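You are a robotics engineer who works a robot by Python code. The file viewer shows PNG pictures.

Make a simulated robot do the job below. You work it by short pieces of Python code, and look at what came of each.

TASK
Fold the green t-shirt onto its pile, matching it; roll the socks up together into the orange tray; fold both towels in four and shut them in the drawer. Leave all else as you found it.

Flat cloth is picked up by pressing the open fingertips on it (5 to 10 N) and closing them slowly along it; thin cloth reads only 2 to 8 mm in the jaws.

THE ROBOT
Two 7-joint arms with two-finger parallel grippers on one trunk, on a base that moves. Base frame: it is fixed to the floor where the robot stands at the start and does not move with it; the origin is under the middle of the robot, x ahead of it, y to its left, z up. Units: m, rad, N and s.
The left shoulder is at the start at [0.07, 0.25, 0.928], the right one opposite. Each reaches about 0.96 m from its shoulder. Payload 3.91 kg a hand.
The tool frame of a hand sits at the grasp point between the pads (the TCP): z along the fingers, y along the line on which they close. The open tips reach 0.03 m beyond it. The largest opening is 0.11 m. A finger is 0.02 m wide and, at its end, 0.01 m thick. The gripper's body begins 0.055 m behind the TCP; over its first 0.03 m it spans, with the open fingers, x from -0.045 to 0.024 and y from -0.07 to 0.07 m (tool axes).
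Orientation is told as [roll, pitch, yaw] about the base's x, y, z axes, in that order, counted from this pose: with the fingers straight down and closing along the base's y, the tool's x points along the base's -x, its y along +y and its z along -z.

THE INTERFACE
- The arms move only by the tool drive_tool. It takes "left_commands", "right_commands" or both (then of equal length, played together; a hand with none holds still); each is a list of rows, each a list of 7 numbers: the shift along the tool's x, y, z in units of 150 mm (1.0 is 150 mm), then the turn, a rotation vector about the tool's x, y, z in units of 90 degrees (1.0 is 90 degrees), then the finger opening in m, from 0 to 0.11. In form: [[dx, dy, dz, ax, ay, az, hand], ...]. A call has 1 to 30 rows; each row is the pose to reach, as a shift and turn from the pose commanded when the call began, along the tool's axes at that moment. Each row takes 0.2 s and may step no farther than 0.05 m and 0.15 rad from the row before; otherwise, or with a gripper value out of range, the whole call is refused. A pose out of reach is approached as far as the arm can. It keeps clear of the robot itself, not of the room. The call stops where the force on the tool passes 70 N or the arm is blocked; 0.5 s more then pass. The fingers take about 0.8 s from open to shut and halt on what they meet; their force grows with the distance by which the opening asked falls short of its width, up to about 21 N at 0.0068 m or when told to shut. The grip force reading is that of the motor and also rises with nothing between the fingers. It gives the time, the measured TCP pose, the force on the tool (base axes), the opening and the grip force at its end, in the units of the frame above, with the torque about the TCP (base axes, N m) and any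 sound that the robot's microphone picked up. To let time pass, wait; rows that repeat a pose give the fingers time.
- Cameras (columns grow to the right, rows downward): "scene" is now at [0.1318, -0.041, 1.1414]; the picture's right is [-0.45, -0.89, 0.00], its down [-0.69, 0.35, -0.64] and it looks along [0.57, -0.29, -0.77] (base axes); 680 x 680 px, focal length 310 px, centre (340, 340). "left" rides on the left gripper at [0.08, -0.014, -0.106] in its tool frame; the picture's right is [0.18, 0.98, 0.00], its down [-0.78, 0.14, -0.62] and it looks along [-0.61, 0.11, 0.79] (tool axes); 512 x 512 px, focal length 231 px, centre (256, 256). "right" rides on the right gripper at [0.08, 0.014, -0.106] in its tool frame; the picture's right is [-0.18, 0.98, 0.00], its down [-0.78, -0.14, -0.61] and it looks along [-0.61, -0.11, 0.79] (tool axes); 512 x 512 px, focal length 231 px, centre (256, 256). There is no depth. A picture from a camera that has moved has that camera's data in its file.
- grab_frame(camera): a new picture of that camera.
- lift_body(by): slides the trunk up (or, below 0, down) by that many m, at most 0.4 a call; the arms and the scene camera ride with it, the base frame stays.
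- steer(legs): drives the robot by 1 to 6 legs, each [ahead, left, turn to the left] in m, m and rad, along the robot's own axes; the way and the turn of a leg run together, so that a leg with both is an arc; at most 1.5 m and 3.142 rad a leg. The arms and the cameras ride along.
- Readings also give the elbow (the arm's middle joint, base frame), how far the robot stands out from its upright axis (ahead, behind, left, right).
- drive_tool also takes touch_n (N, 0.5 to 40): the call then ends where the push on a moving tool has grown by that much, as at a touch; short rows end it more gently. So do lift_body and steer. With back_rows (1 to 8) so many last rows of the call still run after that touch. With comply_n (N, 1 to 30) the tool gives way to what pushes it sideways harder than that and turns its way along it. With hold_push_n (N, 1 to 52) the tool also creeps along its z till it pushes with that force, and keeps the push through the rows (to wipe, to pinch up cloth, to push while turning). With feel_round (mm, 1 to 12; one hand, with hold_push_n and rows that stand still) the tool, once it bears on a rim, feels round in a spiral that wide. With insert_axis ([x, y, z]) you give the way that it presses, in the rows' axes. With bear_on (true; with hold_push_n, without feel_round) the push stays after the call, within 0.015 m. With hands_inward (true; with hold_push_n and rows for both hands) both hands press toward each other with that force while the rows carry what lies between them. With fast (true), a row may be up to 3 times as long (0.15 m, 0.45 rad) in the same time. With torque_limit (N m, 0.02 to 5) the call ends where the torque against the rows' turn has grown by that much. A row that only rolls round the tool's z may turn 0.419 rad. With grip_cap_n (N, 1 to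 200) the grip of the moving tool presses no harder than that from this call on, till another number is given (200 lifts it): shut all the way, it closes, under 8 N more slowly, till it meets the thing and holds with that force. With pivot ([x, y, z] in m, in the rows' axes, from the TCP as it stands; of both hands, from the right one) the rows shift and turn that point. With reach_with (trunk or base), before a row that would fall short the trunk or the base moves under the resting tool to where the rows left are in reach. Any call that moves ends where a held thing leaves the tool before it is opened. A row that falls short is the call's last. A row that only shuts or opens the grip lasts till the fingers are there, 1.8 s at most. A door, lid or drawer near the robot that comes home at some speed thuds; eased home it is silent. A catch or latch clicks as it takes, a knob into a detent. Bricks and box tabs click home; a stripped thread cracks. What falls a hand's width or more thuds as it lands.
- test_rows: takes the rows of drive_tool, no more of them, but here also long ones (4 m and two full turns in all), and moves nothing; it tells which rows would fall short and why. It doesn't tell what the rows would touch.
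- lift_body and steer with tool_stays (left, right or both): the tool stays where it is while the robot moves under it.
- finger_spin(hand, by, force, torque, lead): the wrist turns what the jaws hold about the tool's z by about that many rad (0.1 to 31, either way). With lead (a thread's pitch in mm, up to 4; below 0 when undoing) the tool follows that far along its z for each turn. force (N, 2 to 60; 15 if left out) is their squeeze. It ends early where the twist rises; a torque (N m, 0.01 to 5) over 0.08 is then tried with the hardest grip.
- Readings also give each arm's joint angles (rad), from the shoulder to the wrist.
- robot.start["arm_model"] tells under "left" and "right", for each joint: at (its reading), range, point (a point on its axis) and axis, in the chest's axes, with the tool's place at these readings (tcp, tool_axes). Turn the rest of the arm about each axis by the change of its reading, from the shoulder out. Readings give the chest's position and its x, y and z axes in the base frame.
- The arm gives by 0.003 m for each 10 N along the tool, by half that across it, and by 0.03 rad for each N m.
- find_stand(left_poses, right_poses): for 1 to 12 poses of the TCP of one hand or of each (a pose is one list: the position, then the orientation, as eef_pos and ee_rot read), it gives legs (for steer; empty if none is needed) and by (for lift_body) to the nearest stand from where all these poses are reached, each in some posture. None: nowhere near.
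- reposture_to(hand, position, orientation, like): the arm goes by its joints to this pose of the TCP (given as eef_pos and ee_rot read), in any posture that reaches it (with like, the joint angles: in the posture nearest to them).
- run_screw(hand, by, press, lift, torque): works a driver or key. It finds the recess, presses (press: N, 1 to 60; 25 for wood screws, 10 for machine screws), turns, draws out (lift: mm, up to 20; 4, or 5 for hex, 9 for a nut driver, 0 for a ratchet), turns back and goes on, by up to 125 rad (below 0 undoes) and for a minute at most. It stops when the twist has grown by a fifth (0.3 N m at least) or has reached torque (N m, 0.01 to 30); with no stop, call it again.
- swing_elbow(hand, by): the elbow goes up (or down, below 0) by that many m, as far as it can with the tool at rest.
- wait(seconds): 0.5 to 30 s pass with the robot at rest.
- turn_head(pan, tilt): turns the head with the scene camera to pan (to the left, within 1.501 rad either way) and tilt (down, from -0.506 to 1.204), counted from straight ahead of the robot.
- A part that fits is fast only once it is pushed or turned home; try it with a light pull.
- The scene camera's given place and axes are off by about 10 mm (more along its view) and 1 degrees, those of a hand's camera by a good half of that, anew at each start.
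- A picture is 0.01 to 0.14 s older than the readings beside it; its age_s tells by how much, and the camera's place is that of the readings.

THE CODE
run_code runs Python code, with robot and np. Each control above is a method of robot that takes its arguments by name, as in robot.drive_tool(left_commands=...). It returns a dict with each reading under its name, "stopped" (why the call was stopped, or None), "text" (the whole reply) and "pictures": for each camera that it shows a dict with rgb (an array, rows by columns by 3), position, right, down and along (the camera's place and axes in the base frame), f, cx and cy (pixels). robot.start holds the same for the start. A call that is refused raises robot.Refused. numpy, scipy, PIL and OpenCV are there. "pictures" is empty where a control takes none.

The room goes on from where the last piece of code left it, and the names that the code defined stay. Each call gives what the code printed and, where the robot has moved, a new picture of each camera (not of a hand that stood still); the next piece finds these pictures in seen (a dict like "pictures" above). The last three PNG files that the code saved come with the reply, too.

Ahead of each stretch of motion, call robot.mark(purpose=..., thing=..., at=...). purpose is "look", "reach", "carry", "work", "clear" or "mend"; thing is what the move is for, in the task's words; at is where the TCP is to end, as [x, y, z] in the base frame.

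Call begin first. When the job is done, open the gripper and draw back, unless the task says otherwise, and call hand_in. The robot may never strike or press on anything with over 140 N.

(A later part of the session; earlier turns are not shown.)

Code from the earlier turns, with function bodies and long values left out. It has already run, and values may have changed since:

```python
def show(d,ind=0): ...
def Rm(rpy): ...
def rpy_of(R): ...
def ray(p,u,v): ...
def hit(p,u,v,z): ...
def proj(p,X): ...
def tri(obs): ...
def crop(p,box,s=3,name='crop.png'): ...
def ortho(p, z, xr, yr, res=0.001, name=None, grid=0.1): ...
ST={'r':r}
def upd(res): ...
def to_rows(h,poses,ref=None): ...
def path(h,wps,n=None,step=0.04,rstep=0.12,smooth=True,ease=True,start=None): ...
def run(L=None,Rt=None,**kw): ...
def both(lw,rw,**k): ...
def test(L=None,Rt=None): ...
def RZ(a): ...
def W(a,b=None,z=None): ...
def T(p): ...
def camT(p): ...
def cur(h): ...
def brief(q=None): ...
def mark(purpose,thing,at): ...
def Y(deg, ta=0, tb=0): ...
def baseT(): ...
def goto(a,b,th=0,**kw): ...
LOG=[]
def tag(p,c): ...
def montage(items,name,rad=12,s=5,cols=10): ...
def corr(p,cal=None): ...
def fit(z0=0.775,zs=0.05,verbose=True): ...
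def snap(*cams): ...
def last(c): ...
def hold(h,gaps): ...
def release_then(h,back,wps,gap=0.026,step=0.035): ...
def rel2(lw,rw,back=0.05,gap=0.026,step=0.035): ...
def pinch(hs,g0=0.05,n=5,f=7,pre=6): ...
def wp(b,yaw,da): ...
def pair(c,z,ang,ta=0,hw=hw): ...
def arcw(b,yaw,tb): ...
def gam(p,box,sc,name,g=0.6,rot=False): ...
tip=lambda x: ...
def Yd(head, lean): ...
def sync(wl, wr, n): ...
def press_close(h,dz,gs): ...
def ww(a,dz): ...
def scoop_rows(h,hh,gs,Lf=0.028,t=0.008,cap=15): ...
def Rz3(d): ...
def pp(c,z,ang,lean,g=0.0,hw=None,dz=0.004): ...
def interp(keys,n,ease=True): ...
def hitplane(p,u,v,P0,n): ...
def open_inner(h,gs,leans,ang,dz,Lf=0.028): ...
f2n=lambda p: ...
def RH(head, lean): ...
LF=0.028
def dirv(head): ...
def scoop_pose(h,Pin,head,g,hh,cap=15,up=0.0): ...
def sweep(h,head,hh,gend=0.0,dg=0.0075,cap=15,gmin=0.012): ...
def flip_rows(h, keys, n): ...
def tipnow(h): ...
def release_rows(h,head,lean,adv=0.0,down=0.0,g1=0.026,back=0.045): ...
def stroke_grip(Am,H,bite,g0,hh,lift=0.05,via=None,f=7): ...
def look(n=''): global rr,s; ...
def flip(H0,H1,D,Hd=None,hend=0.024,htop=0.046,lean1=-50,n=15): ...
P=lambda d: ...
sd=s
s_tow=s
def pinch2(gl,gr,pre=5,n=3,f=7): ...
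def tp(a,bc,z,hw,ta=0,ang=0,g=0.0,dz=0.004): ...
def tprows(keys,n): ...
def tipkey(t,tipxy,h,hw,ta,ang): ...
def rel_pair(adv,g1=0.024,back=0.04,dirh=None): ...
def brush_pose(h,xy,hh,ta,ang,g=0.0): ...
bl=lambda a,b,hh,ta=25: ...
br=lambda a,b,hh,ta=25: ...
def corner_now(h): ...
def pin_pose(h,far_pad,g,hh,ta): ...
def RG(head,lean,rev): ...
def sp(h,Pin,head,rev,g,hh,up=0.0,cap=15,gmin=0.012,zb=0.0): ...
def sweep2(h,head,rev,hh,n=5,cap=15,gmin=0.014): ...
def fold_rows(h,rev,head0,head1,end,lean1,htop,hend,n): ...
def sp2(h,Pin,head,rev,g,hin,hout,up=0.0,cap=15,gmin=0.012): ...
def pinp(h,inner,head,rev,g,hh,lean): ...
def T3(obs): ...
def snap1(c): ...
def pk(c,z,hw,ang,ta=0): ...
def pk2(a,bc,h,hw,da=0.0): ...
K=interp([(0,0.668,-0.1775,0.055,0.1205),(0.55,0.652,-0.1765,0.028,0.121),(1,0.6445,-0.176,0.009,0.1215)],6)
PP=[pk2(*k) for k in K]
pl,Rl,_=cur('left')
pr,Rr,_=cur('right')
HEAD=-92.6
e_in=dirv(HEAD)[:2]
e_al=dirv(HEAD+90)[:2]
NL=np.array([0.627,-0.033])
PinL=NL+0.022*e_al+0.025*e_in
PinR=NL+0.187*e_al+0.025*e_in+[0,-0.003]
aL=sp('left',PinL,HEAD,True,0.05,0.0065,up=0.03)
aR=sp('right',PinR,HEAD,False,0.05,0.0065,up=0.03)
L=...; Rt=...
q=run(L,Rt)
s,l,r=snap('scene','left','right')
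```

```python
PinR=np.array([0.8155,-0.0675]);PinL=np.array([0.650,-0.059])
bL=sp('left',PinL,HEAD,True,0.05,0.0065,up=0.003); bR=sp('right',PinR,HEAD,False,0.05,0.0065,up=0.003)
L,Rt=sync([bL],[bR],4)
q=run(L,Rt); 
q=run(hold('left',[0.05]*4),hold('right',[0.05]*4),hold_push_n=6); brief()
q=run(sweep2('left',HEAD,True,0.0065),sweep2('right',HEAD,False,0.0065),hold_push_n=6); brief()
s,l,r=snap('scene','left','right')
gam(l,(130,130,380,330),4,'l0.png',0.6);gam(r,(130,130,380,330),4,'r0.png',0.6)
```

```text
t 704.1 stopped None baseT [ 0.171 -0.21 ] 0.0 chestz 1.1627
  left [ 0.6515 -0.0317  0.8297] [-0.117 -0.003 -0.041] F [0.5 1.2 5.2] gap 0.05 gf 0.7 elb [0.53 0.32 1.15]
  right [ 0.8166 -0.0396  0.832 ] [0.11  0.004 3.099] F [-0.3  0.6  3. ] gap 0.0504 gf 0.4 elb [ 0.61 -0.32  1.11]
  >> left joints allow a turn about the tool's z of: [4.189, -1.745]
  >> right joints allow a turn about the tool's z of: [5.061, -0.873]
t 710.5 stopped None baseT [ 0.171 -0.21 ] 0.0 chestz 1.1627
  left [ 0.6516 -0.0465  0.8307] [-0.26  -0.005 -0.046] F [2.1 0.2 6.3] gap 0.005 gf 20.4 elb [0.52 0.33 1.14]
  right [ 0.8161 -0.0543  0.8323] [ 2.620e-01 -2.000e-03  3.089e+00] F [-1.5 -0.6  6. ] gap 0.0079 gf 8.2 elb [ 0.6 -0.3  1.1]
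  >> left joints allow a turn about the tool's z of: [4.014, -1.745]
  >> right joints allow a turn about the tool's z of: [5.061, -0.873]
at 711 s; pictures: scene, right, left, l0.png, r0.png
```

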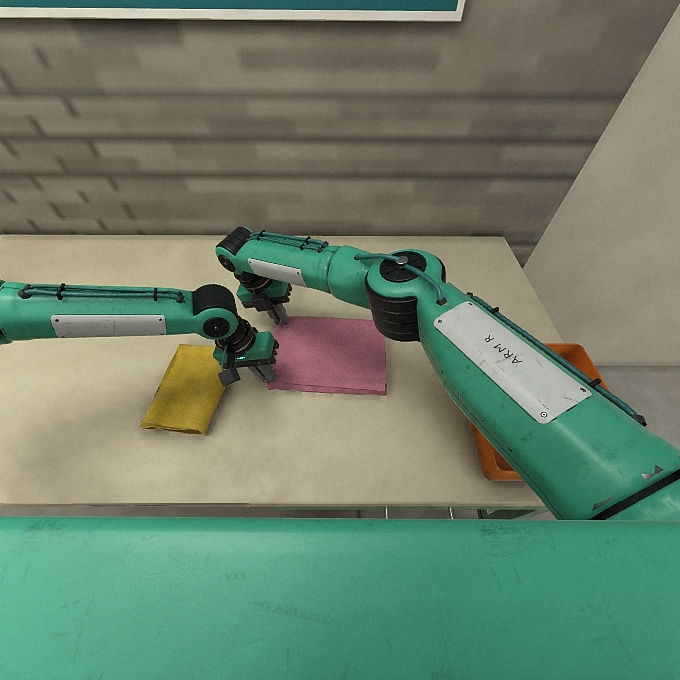

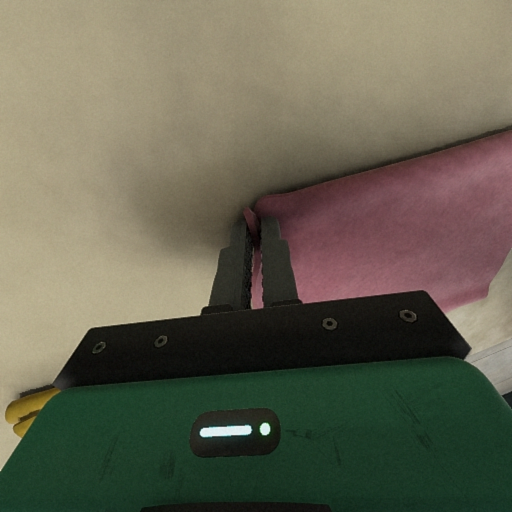

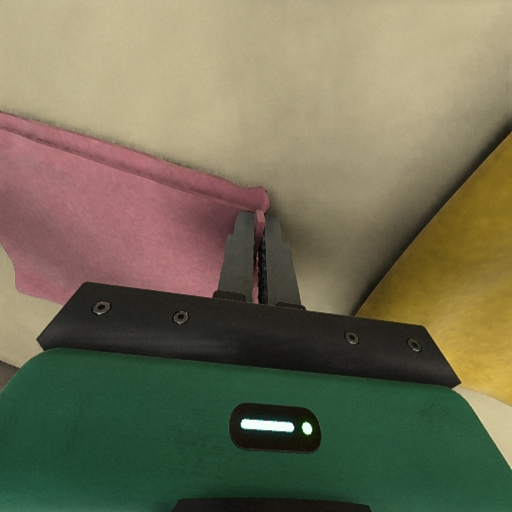

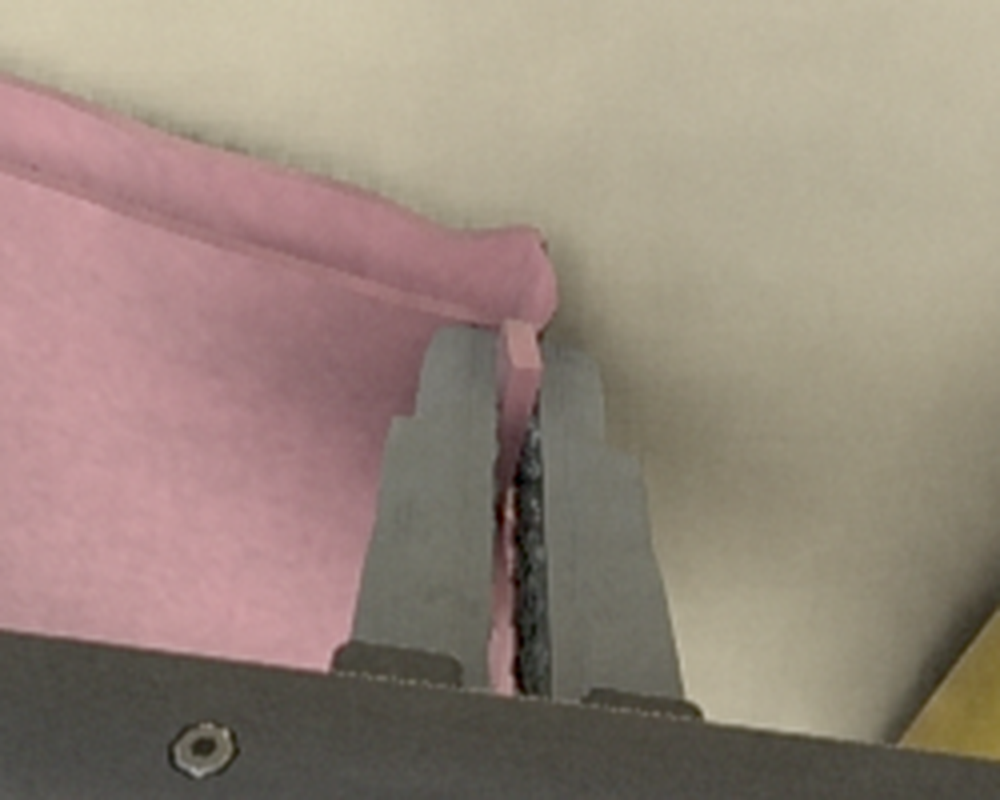

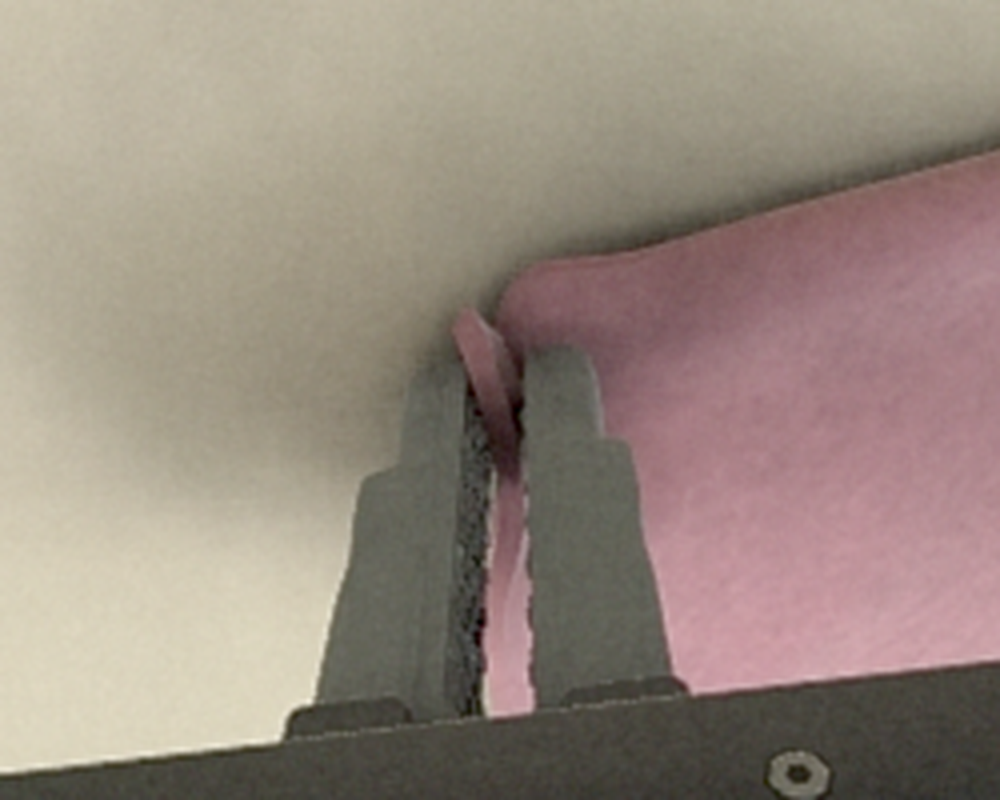

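```python
NR=np.array([0.614,-0.312]);FR=np.array([0.8234,-0.3208])
endL=NR+0.023*e_al-0.018*e_in; endR=NR+0.188*e_al-0.018*e_in
FL_=fold_rows('left',True,HEAD,HEAD,endL,-35,0.095,0.022,16); FR_=fold_rows('right',False,HEAD,HEAD,endR,-35,0.095,0.022,16)
print(endL,endR,[np.round(x[0],3) for x in FL_[:6]])
q=test(FL_,FR_); assert 'every row' in q['text']
mark('work','pink towel',FL_[-1][0])
q=run(FL_[:4],FR_[:4]); brief()
s,l,r=snap('scene','left','right')
gam(l,(100,110,380,330),4,'l0.png',0.6);gam(r,(150,110,430,330),4,'r0.png',0.6);gam(s,(220,270,400,420),5,'s.png',0.7)
```

```text
[ 0.63779286 -0.29506188] [ 0.802623   -0.30254677] [array([ 0.652, -0.049,  0.839]), array([ 0.651, -0.054,  0.848]), array([ 0.651, -0.062,  0.859]), array([ 0.65 , -0.073,  0.871]), array([ 0.649, -0.087,  0.884]), array([ 0.648, -0.11 ,  0.899])]
every row is in reach
t 712.4 stopped None baseT [ 0.171 -0.21 ] 0.0 chestz 1.1626
  left [ 0.65   -0.0726  0.8689] [-0.143  0.007 -0.046] F [ 1.4  0.2 -0.2] gap 0.0047 gf 21.0 elb [0.55 0.3  1.16]
  right [ 0.8145 -0.0817  0.8729] [ 1.430e-01 -2.000e-03  3.095e+00] F [-0.4  0.4  0.2] gap 0.0065 gf 5.7 elb [ 0.63 -0.37  1.13]
  >> left joints allow a turn about the tool's z of: [4.189, -1.745]
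  >> right joints allow a turn about the tool's z of: [4.887, -0.873]
at 712 s; pictures: scene, right, left, l0.png, r0.png, s.png
```

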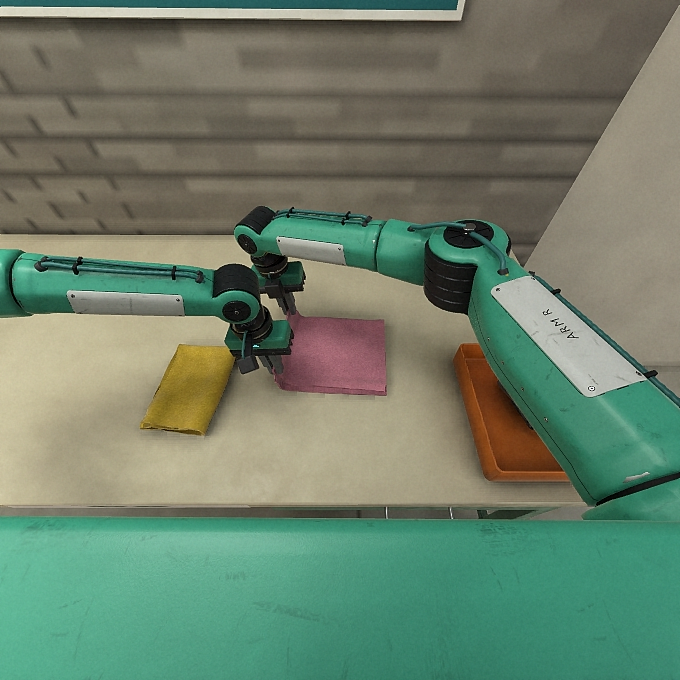

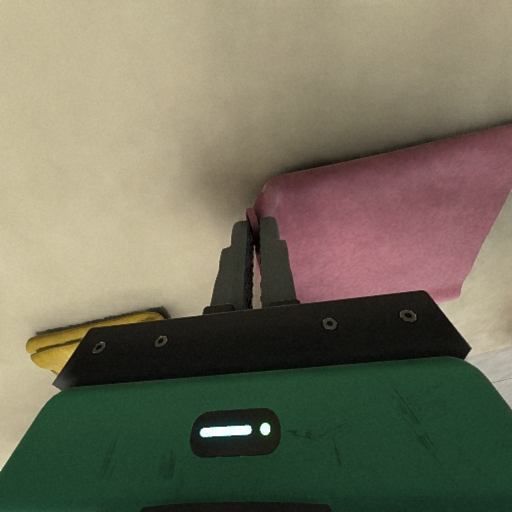

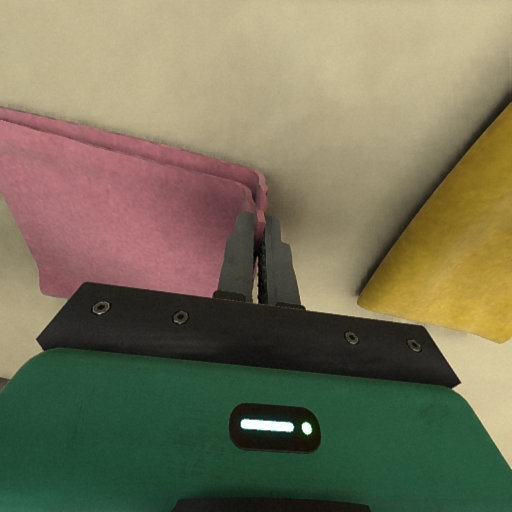

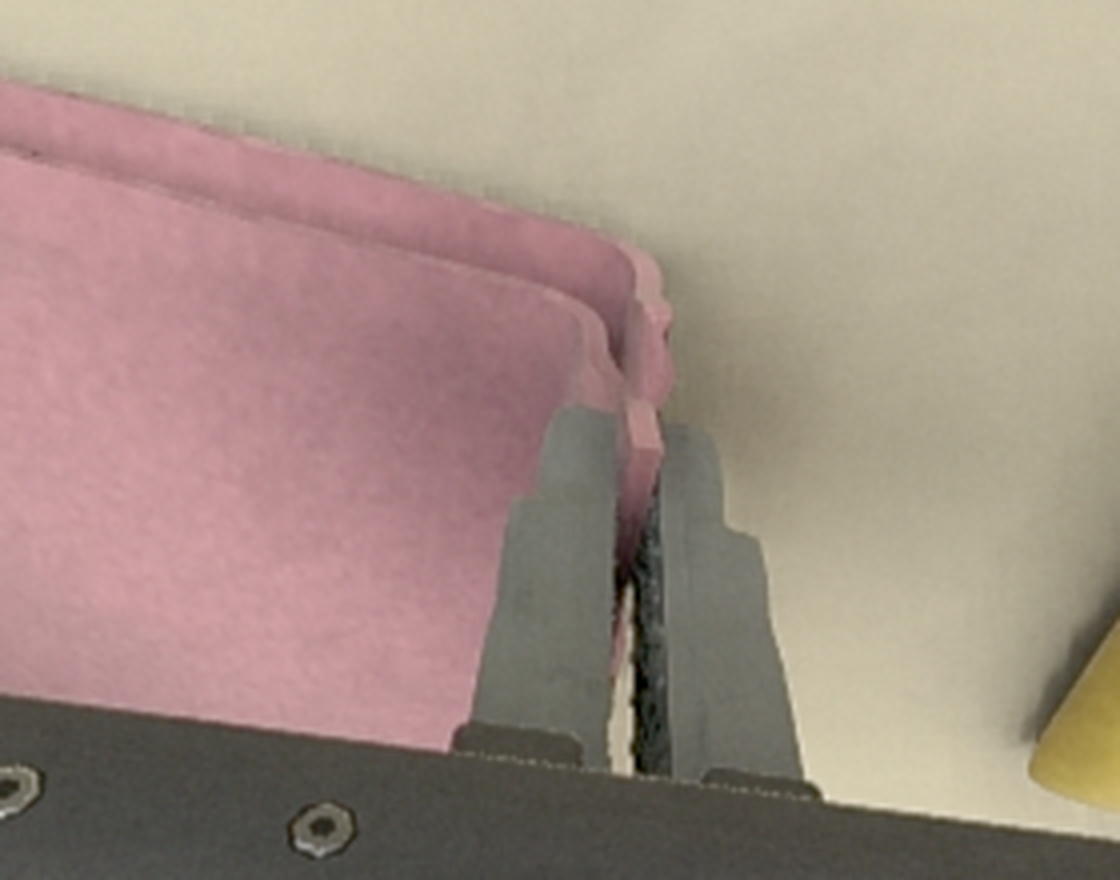

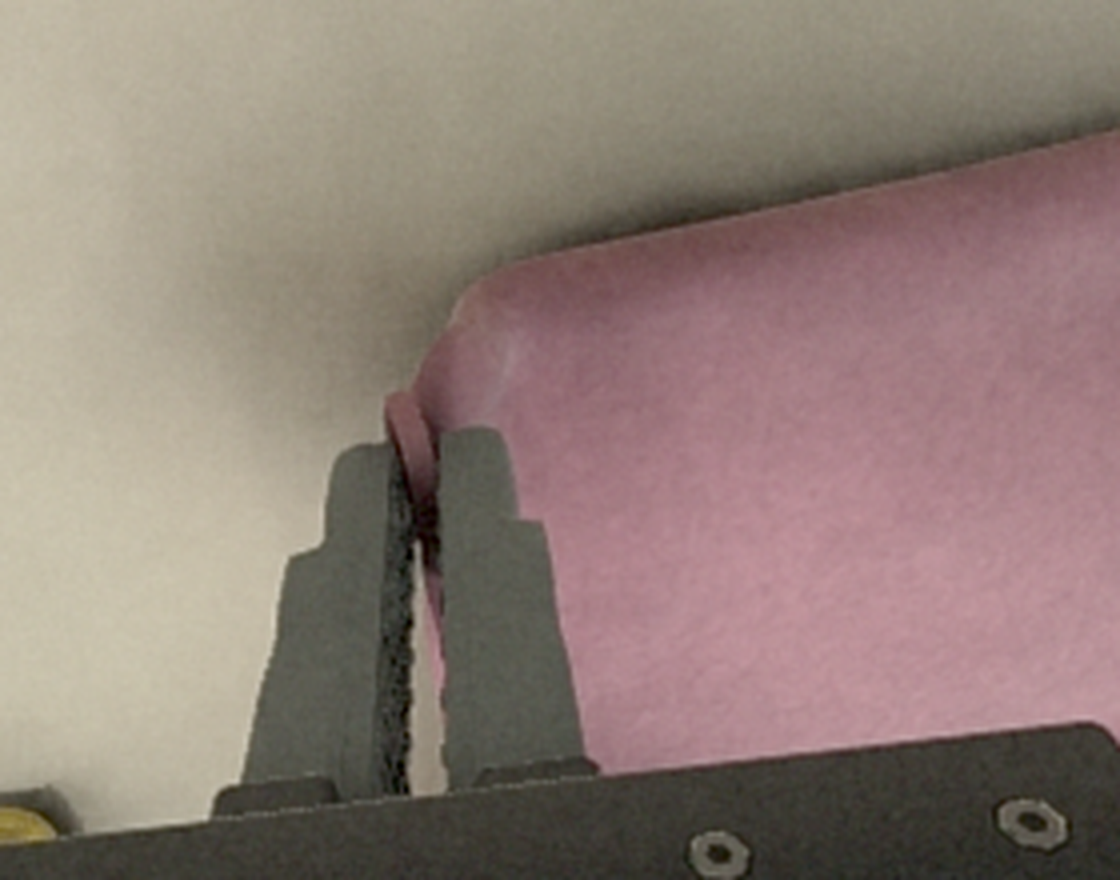

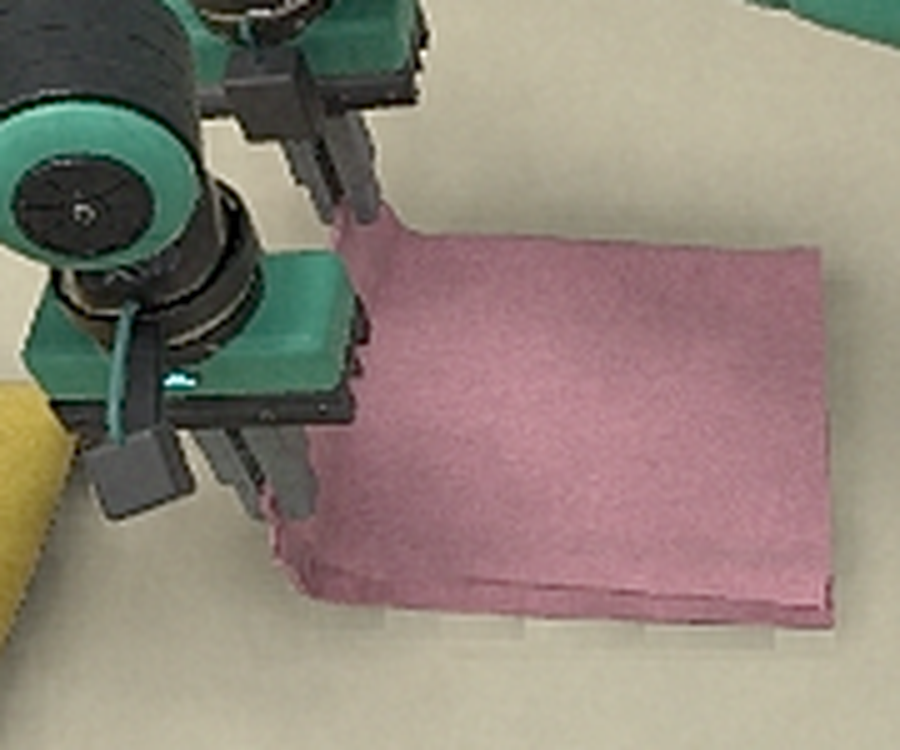

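```python
q=run(FL_[4:13],FR_[4:13]); brief()
s,l,r=snap('scene','left','right')
gam(l,(100,90,480,330),3,'l0.png',0.6);gam(r,(30,90,410,330),3,'r0.png',0.6);gam(s,(260,270,440,420),5,'s.png',0.7)
```

```text
t 715.4 stopped None baseT [ 0.171 -0.21 ] 0.0 chestz 1.1618
  left [ 0.6387 -0.2795  0.8702] [ 0.492 -0.004 -0.044] F [ 1.3  0.5 -0.3] gap 0.0047 gf 20.9 elb [ 0.64 -0.03  1.18]
  right [ 0.8042 -0.2867  0.8736] [-4.900e-01  2.000e-03  3.097e+00] F [-0.3  1.3  0.8] gap 0.0032 gf 21.4 elb [ 0.57 -0.67  1.09]
  >> left joints allow a turn about the tool's z of: [4.538, -1.396]
  >> right joints allow a turn about the tool's z of: [5.236, -0.698]
at 715 s; pictures: scene, right, left, l0.png, r0.png, s.png
```

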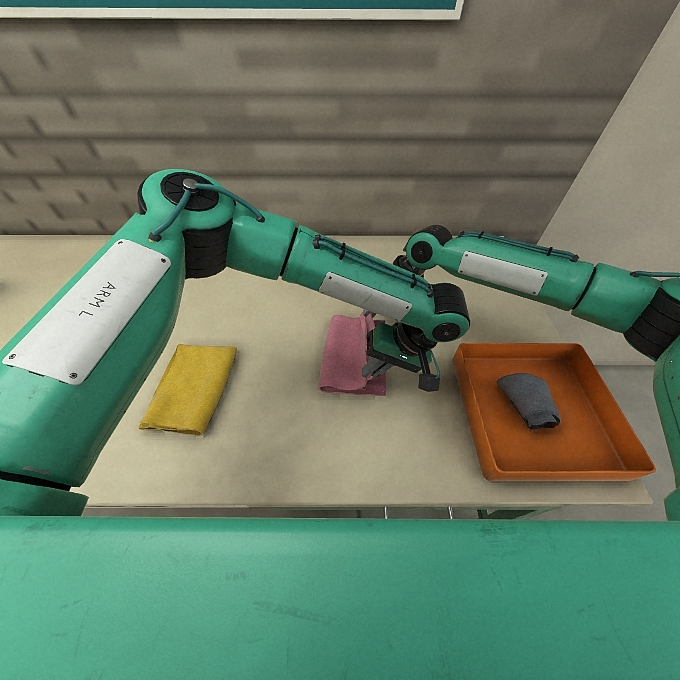

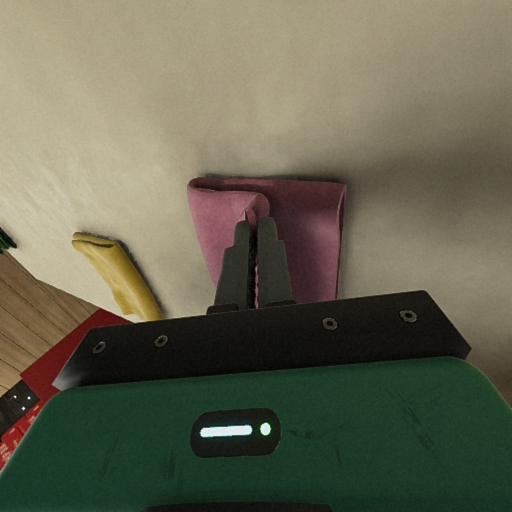

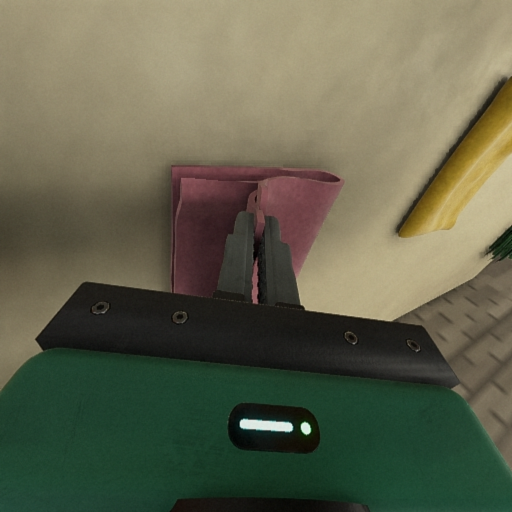

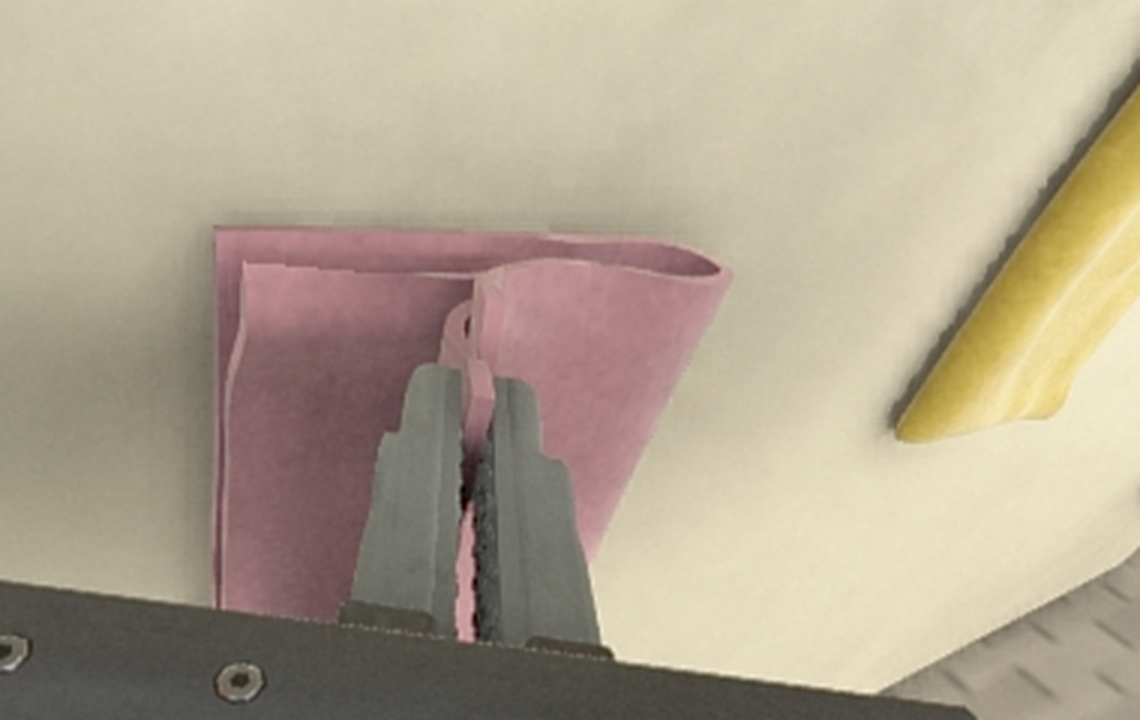

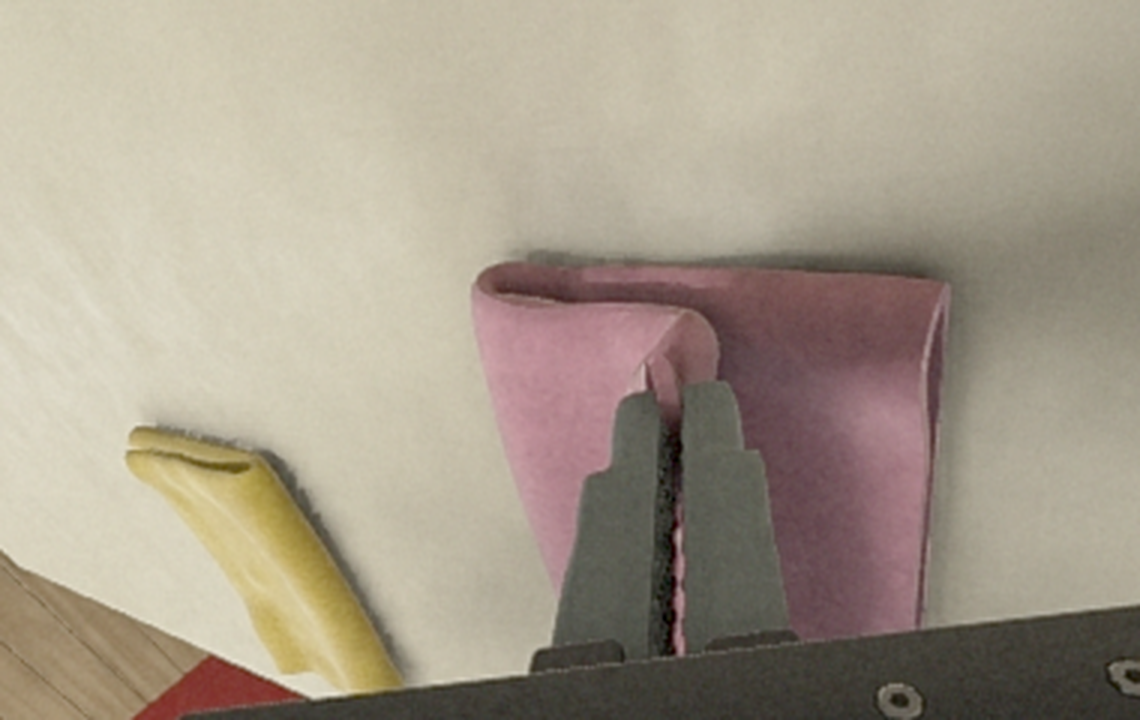

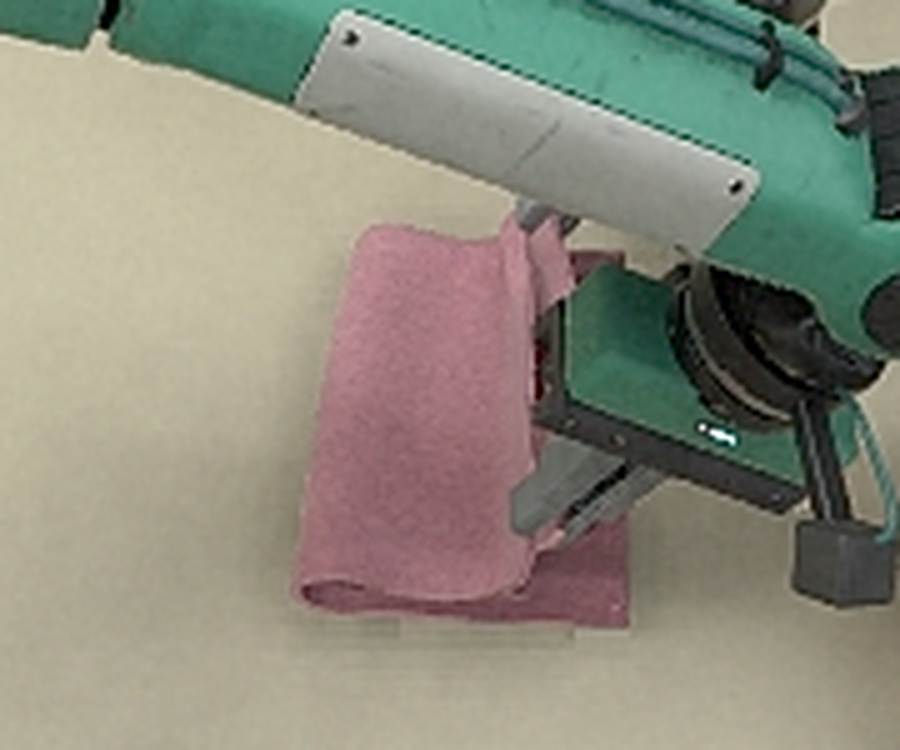

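```python
print('near crease',hit(l,344,181,0.812),'NR',hit(l,172,166,0.803),'far crease',hit(r,187.5,187,0.815),'FR',hit(r,346,185,0.808))
print(tri([(l,344,181),(s,319,388)]))
for h in('left','right'):
    p,R,g=cur(h);print(p+LF*R[:,2])
print(FL_[-1][0]+LF*FL_[-1][1][:,2],FR_[-1][0]+LF*FR_[-1][1][:,2])
```

```text
near crease [ 0.62887322 -0.15175047  0.812     ] NR [ 0.61423756 -0.30741306  0.803     ] far crease [ 0.82418433 -0.1853853   0.815     ] FR [ 0.82003833 -0.3204359   0.808     ]
(array([ 0.6217608 , -0.16592771,  0.82215357]), [array([-0.1, -2.3]), array([-0. , -0.9])])
[ 0.6393615  -0.26624304  0.84552128]
[ 0.80484046 -0.2735399   0.84889473]
[ 0.63779286 -0.29506188  0.819     ] [ 0.802623   -0.30254677  0.823     ]
at 715 s; pictures: none, as the robot has not moved
```

```python
sh=np.array([0,0.0015,0])
q=run([(p+sh,R,g) for p,R,g in FL_[13:]],[(p+sh,R,g) for p,R,g in FR_[13:]]); brief()
l,r=snap('left','right')
gam(l,(100,90,480,330),3,'l0.png',0.6)
L,Rt=rel_pair(0.002,0.022)
mark('clear','pink towel',L[-1][0])
q=run(L,Rt); brief()
s,l,r=snap('scene','left','right')
gam(r,(30,90,410,330),3,'r0.png',0.6);gam(s,(280,280,440,420),6,'s.png',0.7)
```

```text
t 716.4 stopped None baseT [ 0.171 -0.21 ] 0.0 chestz 1.1622
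  left [ 0.6368 -0.3104  0.8417] [ 0.616 -0.005 -0.043] F [ 2.2  0.2 -0.1] gap 0.0047 gf 21.0 elb [ 0.62 -0.08  1.16]
  right [ 0.8012 -0.3176  0.8462] [-0.618  0.005  3.099] F [-1.3  1.7  0.7] gap 0.0032 gf 20.7 elb [ 0.55 -0.7   1.06]
  >> left joints allow a turn about the tool's z of: [4.538, -1.396]
  >> right joints allow a turn about the tool's z of: [5.934, -0.524]
t 718.6 stopped None baseT [ 0.171 -0.21 ] 0.0 chestz 1.1621
  left [ 0.6351 -0.3449  0.8816] [ 0.614 -0.003 -0.043] F [ 1.1  0.5 -0.4] gap 0.022 gf 0.2 elb [ 0.61 -0.11  1.18]
  right [ 0.7997 -0.3517  0.8862] [-6.180e-01  3.000e-03  3.099e+00] F [0.  1.5 0.4] gap 0.0223 gf 0.0 elb [ 0.53 -0.72  1.08]
  >> left joints allow a turn about the tool's z of: [4.538, -1.396]
  >> right joints allow a turn about the tool's z of: [5.934, -0.524]
at 719 s; pictures: scene, right, left, l0.png, r0.png, s.png
```

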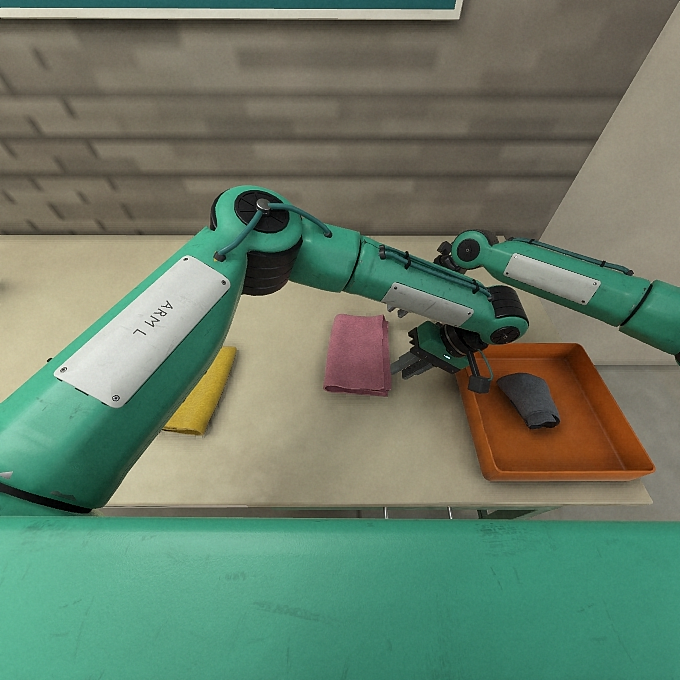

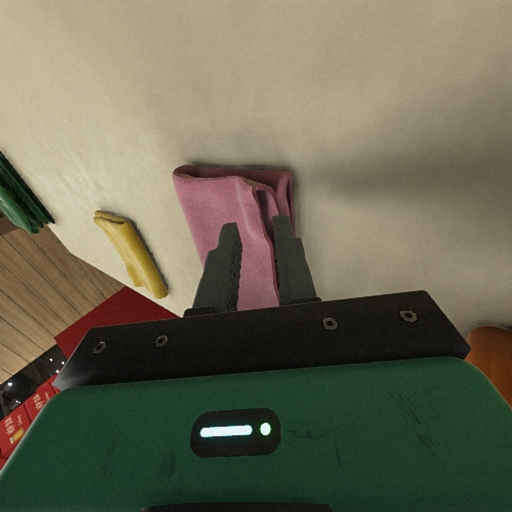

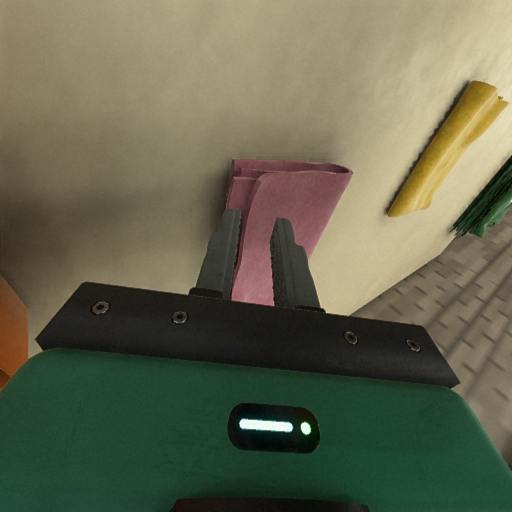

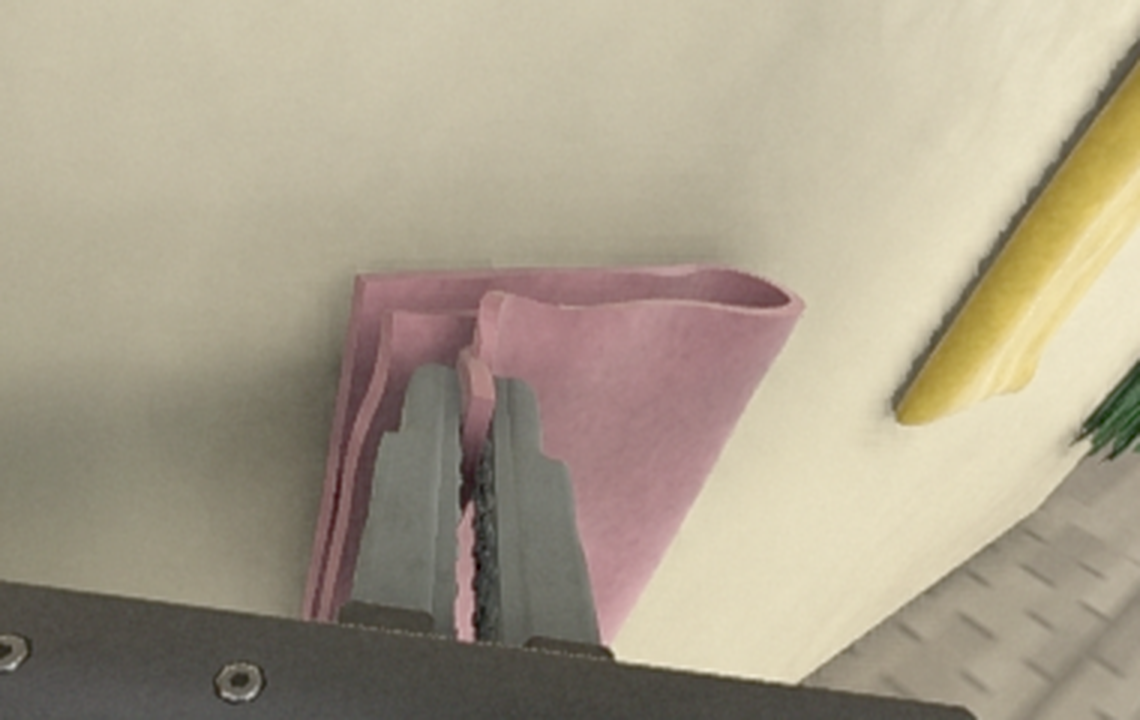

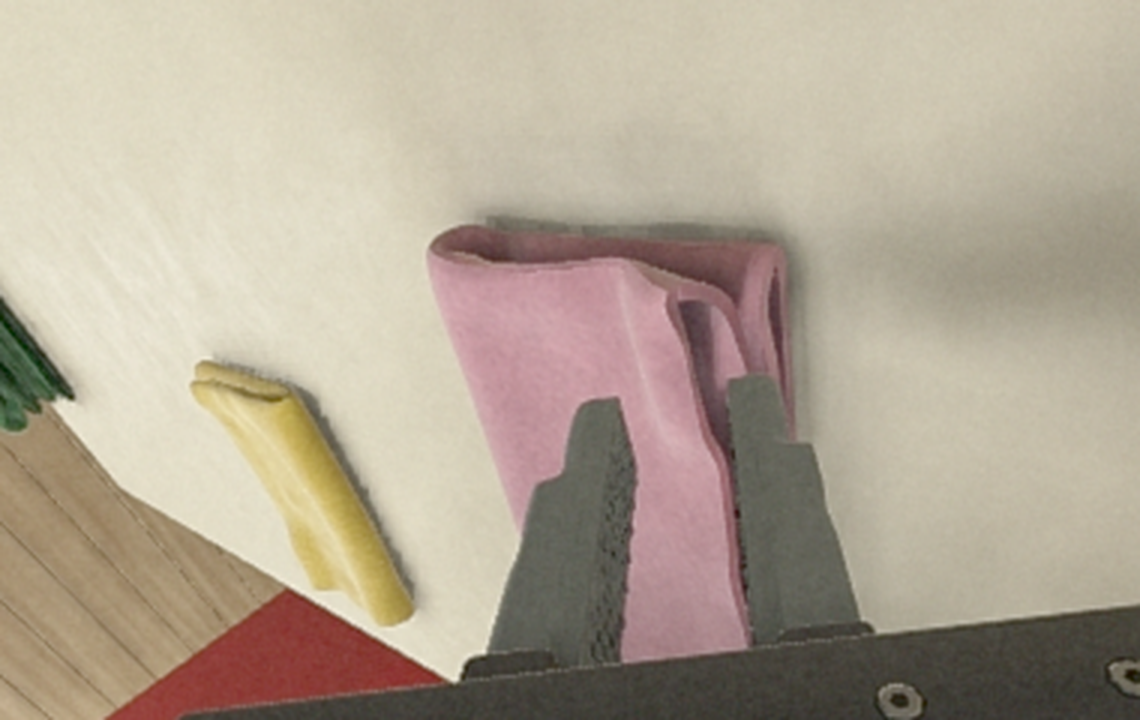

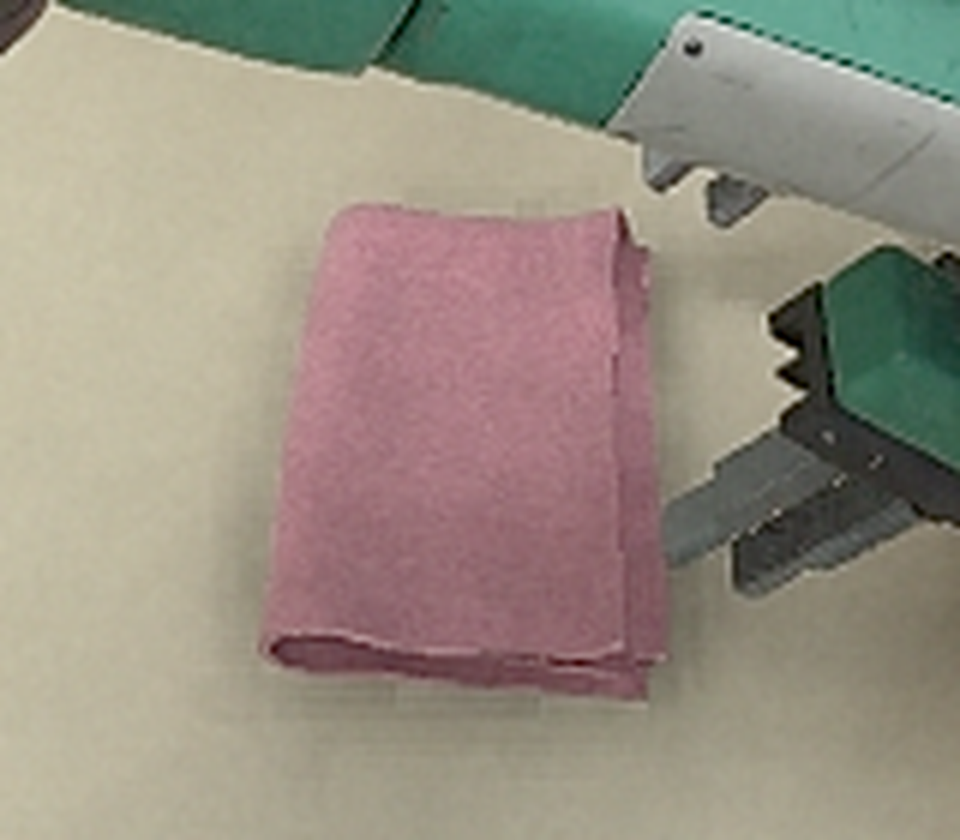

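```python
s_pink=s
sc=[p for p in LOG if p['rgb'].shape[0]==680]
for i,p in enumerate(sc[-12:]): print(i-12,np.round(p['position'],3),np.round(p['along'],2))
print(np.round(sd['position'],3),np.round(s_tow['position'],3))
s13=sc[-6]
gam(sd,(280,410,600,520),3,'a.png',0.55);gam(s13,(220,460,560,530),3,'b.png',0.55)
print(ST['r']['text'])
```

```text
-12 [ 0.351 -0.257  1.396] [ 0.6  -0.14 -0.79]
-11 [ 0.35  -0.259  1.394] [ 0.6  -0.14 -0.79]
-10 [ 0.35  -0.259  1.394] [ 0.6  -0.14 -0.79]
-9 [ 0.264 -0.278  1.394] [ 0.61  0.   -0.79]
-8 [ 0.266 -0.278  1.393] [ 0.61  0.   -0.79]
-7 [ 0.265 -0.278  1.395] [ 0.61  0.   -0.79]
-6 [ 0.264 -0.278  1.394] [ 0.61  0.   -0.79]
-5 [ 0.304 -0.205  1.394] [ 0.61 -0.   -0.79]
-4 [ 0.302 -0.206  1.394] [ 0.61 -0.   -0.79]
-3 [ 0.304 -0.206  1.394] [ 0.61 -0.   -0.79]
-2 [ 0.304 -0.209  1.394] [ 0.61 -0.   -0.79]
-1 [ 0.304 -0.21   1.393] [ 0.61  0.   -0.79]
[ 0.179 -0.14   1.391] [ 0.27  -0.303  1.391]
t: 718.6
left_eef_pos: [0.6958, -0.1952, 0.8816]
left_ee_rot: [0.614, -0.003, 0.181]
left_ft_force: [1.0, 0.7, -0.4]
left_ft_torque: [-0.03, 0.14, 0.06]
left_finger_gap: 0.022
left_gripper_force: 0.2
left_joint angles: [1.627, -0.33, -1.969, 1.309, 1.723, -1.798, 1.557]
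left_elbow: [0.6228, 0.0308, 1.1761]
right_eef_pos: [0.8579, -0.1653, 0.8862]
right_ee_rot: [-0.618, 0.003, -2.96]
right_ft_force: [-0.3, 1.5, 0.4]
right_ft_torque: [-0.23, -0.04, -0.04]
right_finger_gap: 0.0223
right_gripper_force: 0.0
right_joint angles: [1.29, 0.764, -1.473, 1.618, 1.796, -1.019, -2.391]
right_elbow: [0.6801, -0.5871, 1.0811]
left joints allow a turn about the tool's z of: [4.538, -1.396]
right joints allow a turn about the tool's z of: [5.934, -0.524]
trunk travel left (down, up): [-0.597, 0.343]
robot x, y, heading: [0.2134, -0.167, 0.224]
stands out: [0.73, 0.29, 0.32, 0.59]
chest position: [0.22, -0.1688, 1.1621]
chest axes: [[0.975, 0.2222, -0.0043], [-0.2222, 0.975, 0.0019], [0.0046, -0.0009, 1.0]]
head pan, tilt: [0.002, 0.899]
at 719 s; pictures: a.png, b.png
```

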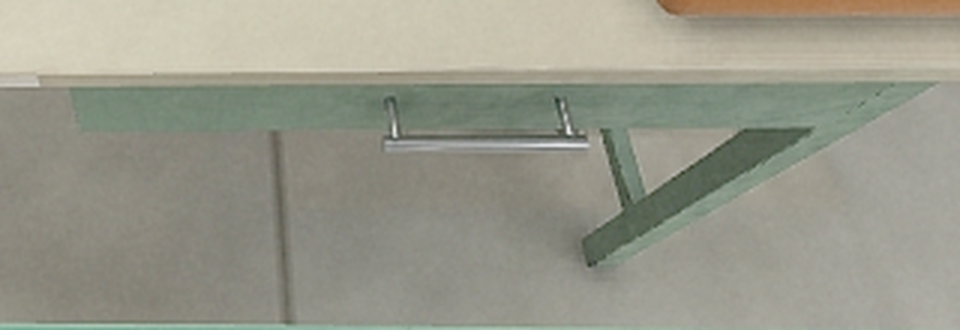

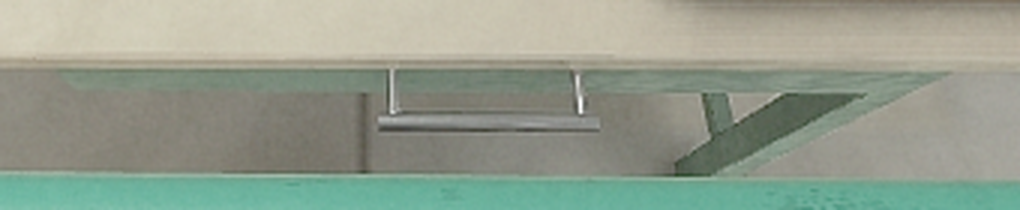

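```python
A=lambda u,v:(sd,280+u/3,410+v/3); B=lambda u,v:(s13,220+u/3,460+v/3)
print('bar L',tri([A(384,144),B(379,123),(s_tow,333,503)]))
print('bar R',tri([A(588,143),B(599,125),(s_tow,409,503)]))
print('front BL',tri([A(80,131),B(75,89)]))
print('front BR',tri([A(813,128),B(866,95)]))
for z in (0.66,0.68,0.70,0.72): print(z,hit(*A(390,99),z),hit(*A(561,99),z),hit(*A(384,144),z),hit(*B(379,123),z))
print(hit(*A(400,73),0.80),hit(*A(400,87),0.77))
gam(s_pink,(100,280,440,450),3,'s.png',0.7)
ortho(s_pink,0.815,(0.5,0.9),(-0.40,0.0),0.0005,'o.png',0.05)
```

```text
bar L (array([ 0.3908799 , -0.29287024,  0.6983722 ]), [array([-0.2, -0.4]), array([-0.5, -0.3]), array([0.6, 0.7])])
bar R (array([ 0.39266631, -0.4451114 ,  0.69262605]), [array([-0.1,  0. ]), array([ 0.4, -0.6]), array([-0.4,  0.5])])
front BL (array([ 0.42602071, -0.06163279,  0.6155436 ]), [array([-0.1, -0.3]), array([0.1, 0.3])])
front BR (array([ 0.43170614, -0.67718254,  0.60443567]), [array([0.3, 0.3]), array([-0.3, -0.4])])
0.66 [ 0.43671851 -0.31103487  0.66      ] [ 0.43696446 -0.44720662  0.66      ] [ 0.40178963 -0.30153523  0.66      ] [ 0.3972798  -0.29476804  0.66      ]
0.68 [ 0.42966549 -0.30636538  0.68      ] [ 0.42990472 -0.43880973  0.68      ] [ 0.39569271 -0.29712577  0.68      ] [ 0.39365498 -0.29431365  0.68      ]
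0.7 [ 0.42261248 -0.30169588  0.7       ] [ 0.42284497 -0.43041284  0.7       ] [ 0.38959579 -0.2927163   0.7       ] [ 0.39003015 -0.29385926  0.7       ]
0.72 [ 0.41555946 -0.29702639  0.72      ] [ 0.41578522 -0.42201595  0.72      ] [ 0.38349888 -0.28830684  0.72      ] [ 0.38640533 -0.29340487  0.72      ]
[ 0.40445768 -0.28727605  0.8       ] [ 0.40615353 -0.29331009  0.77      ]
at 719 s; pictures: s.png, o.png
```

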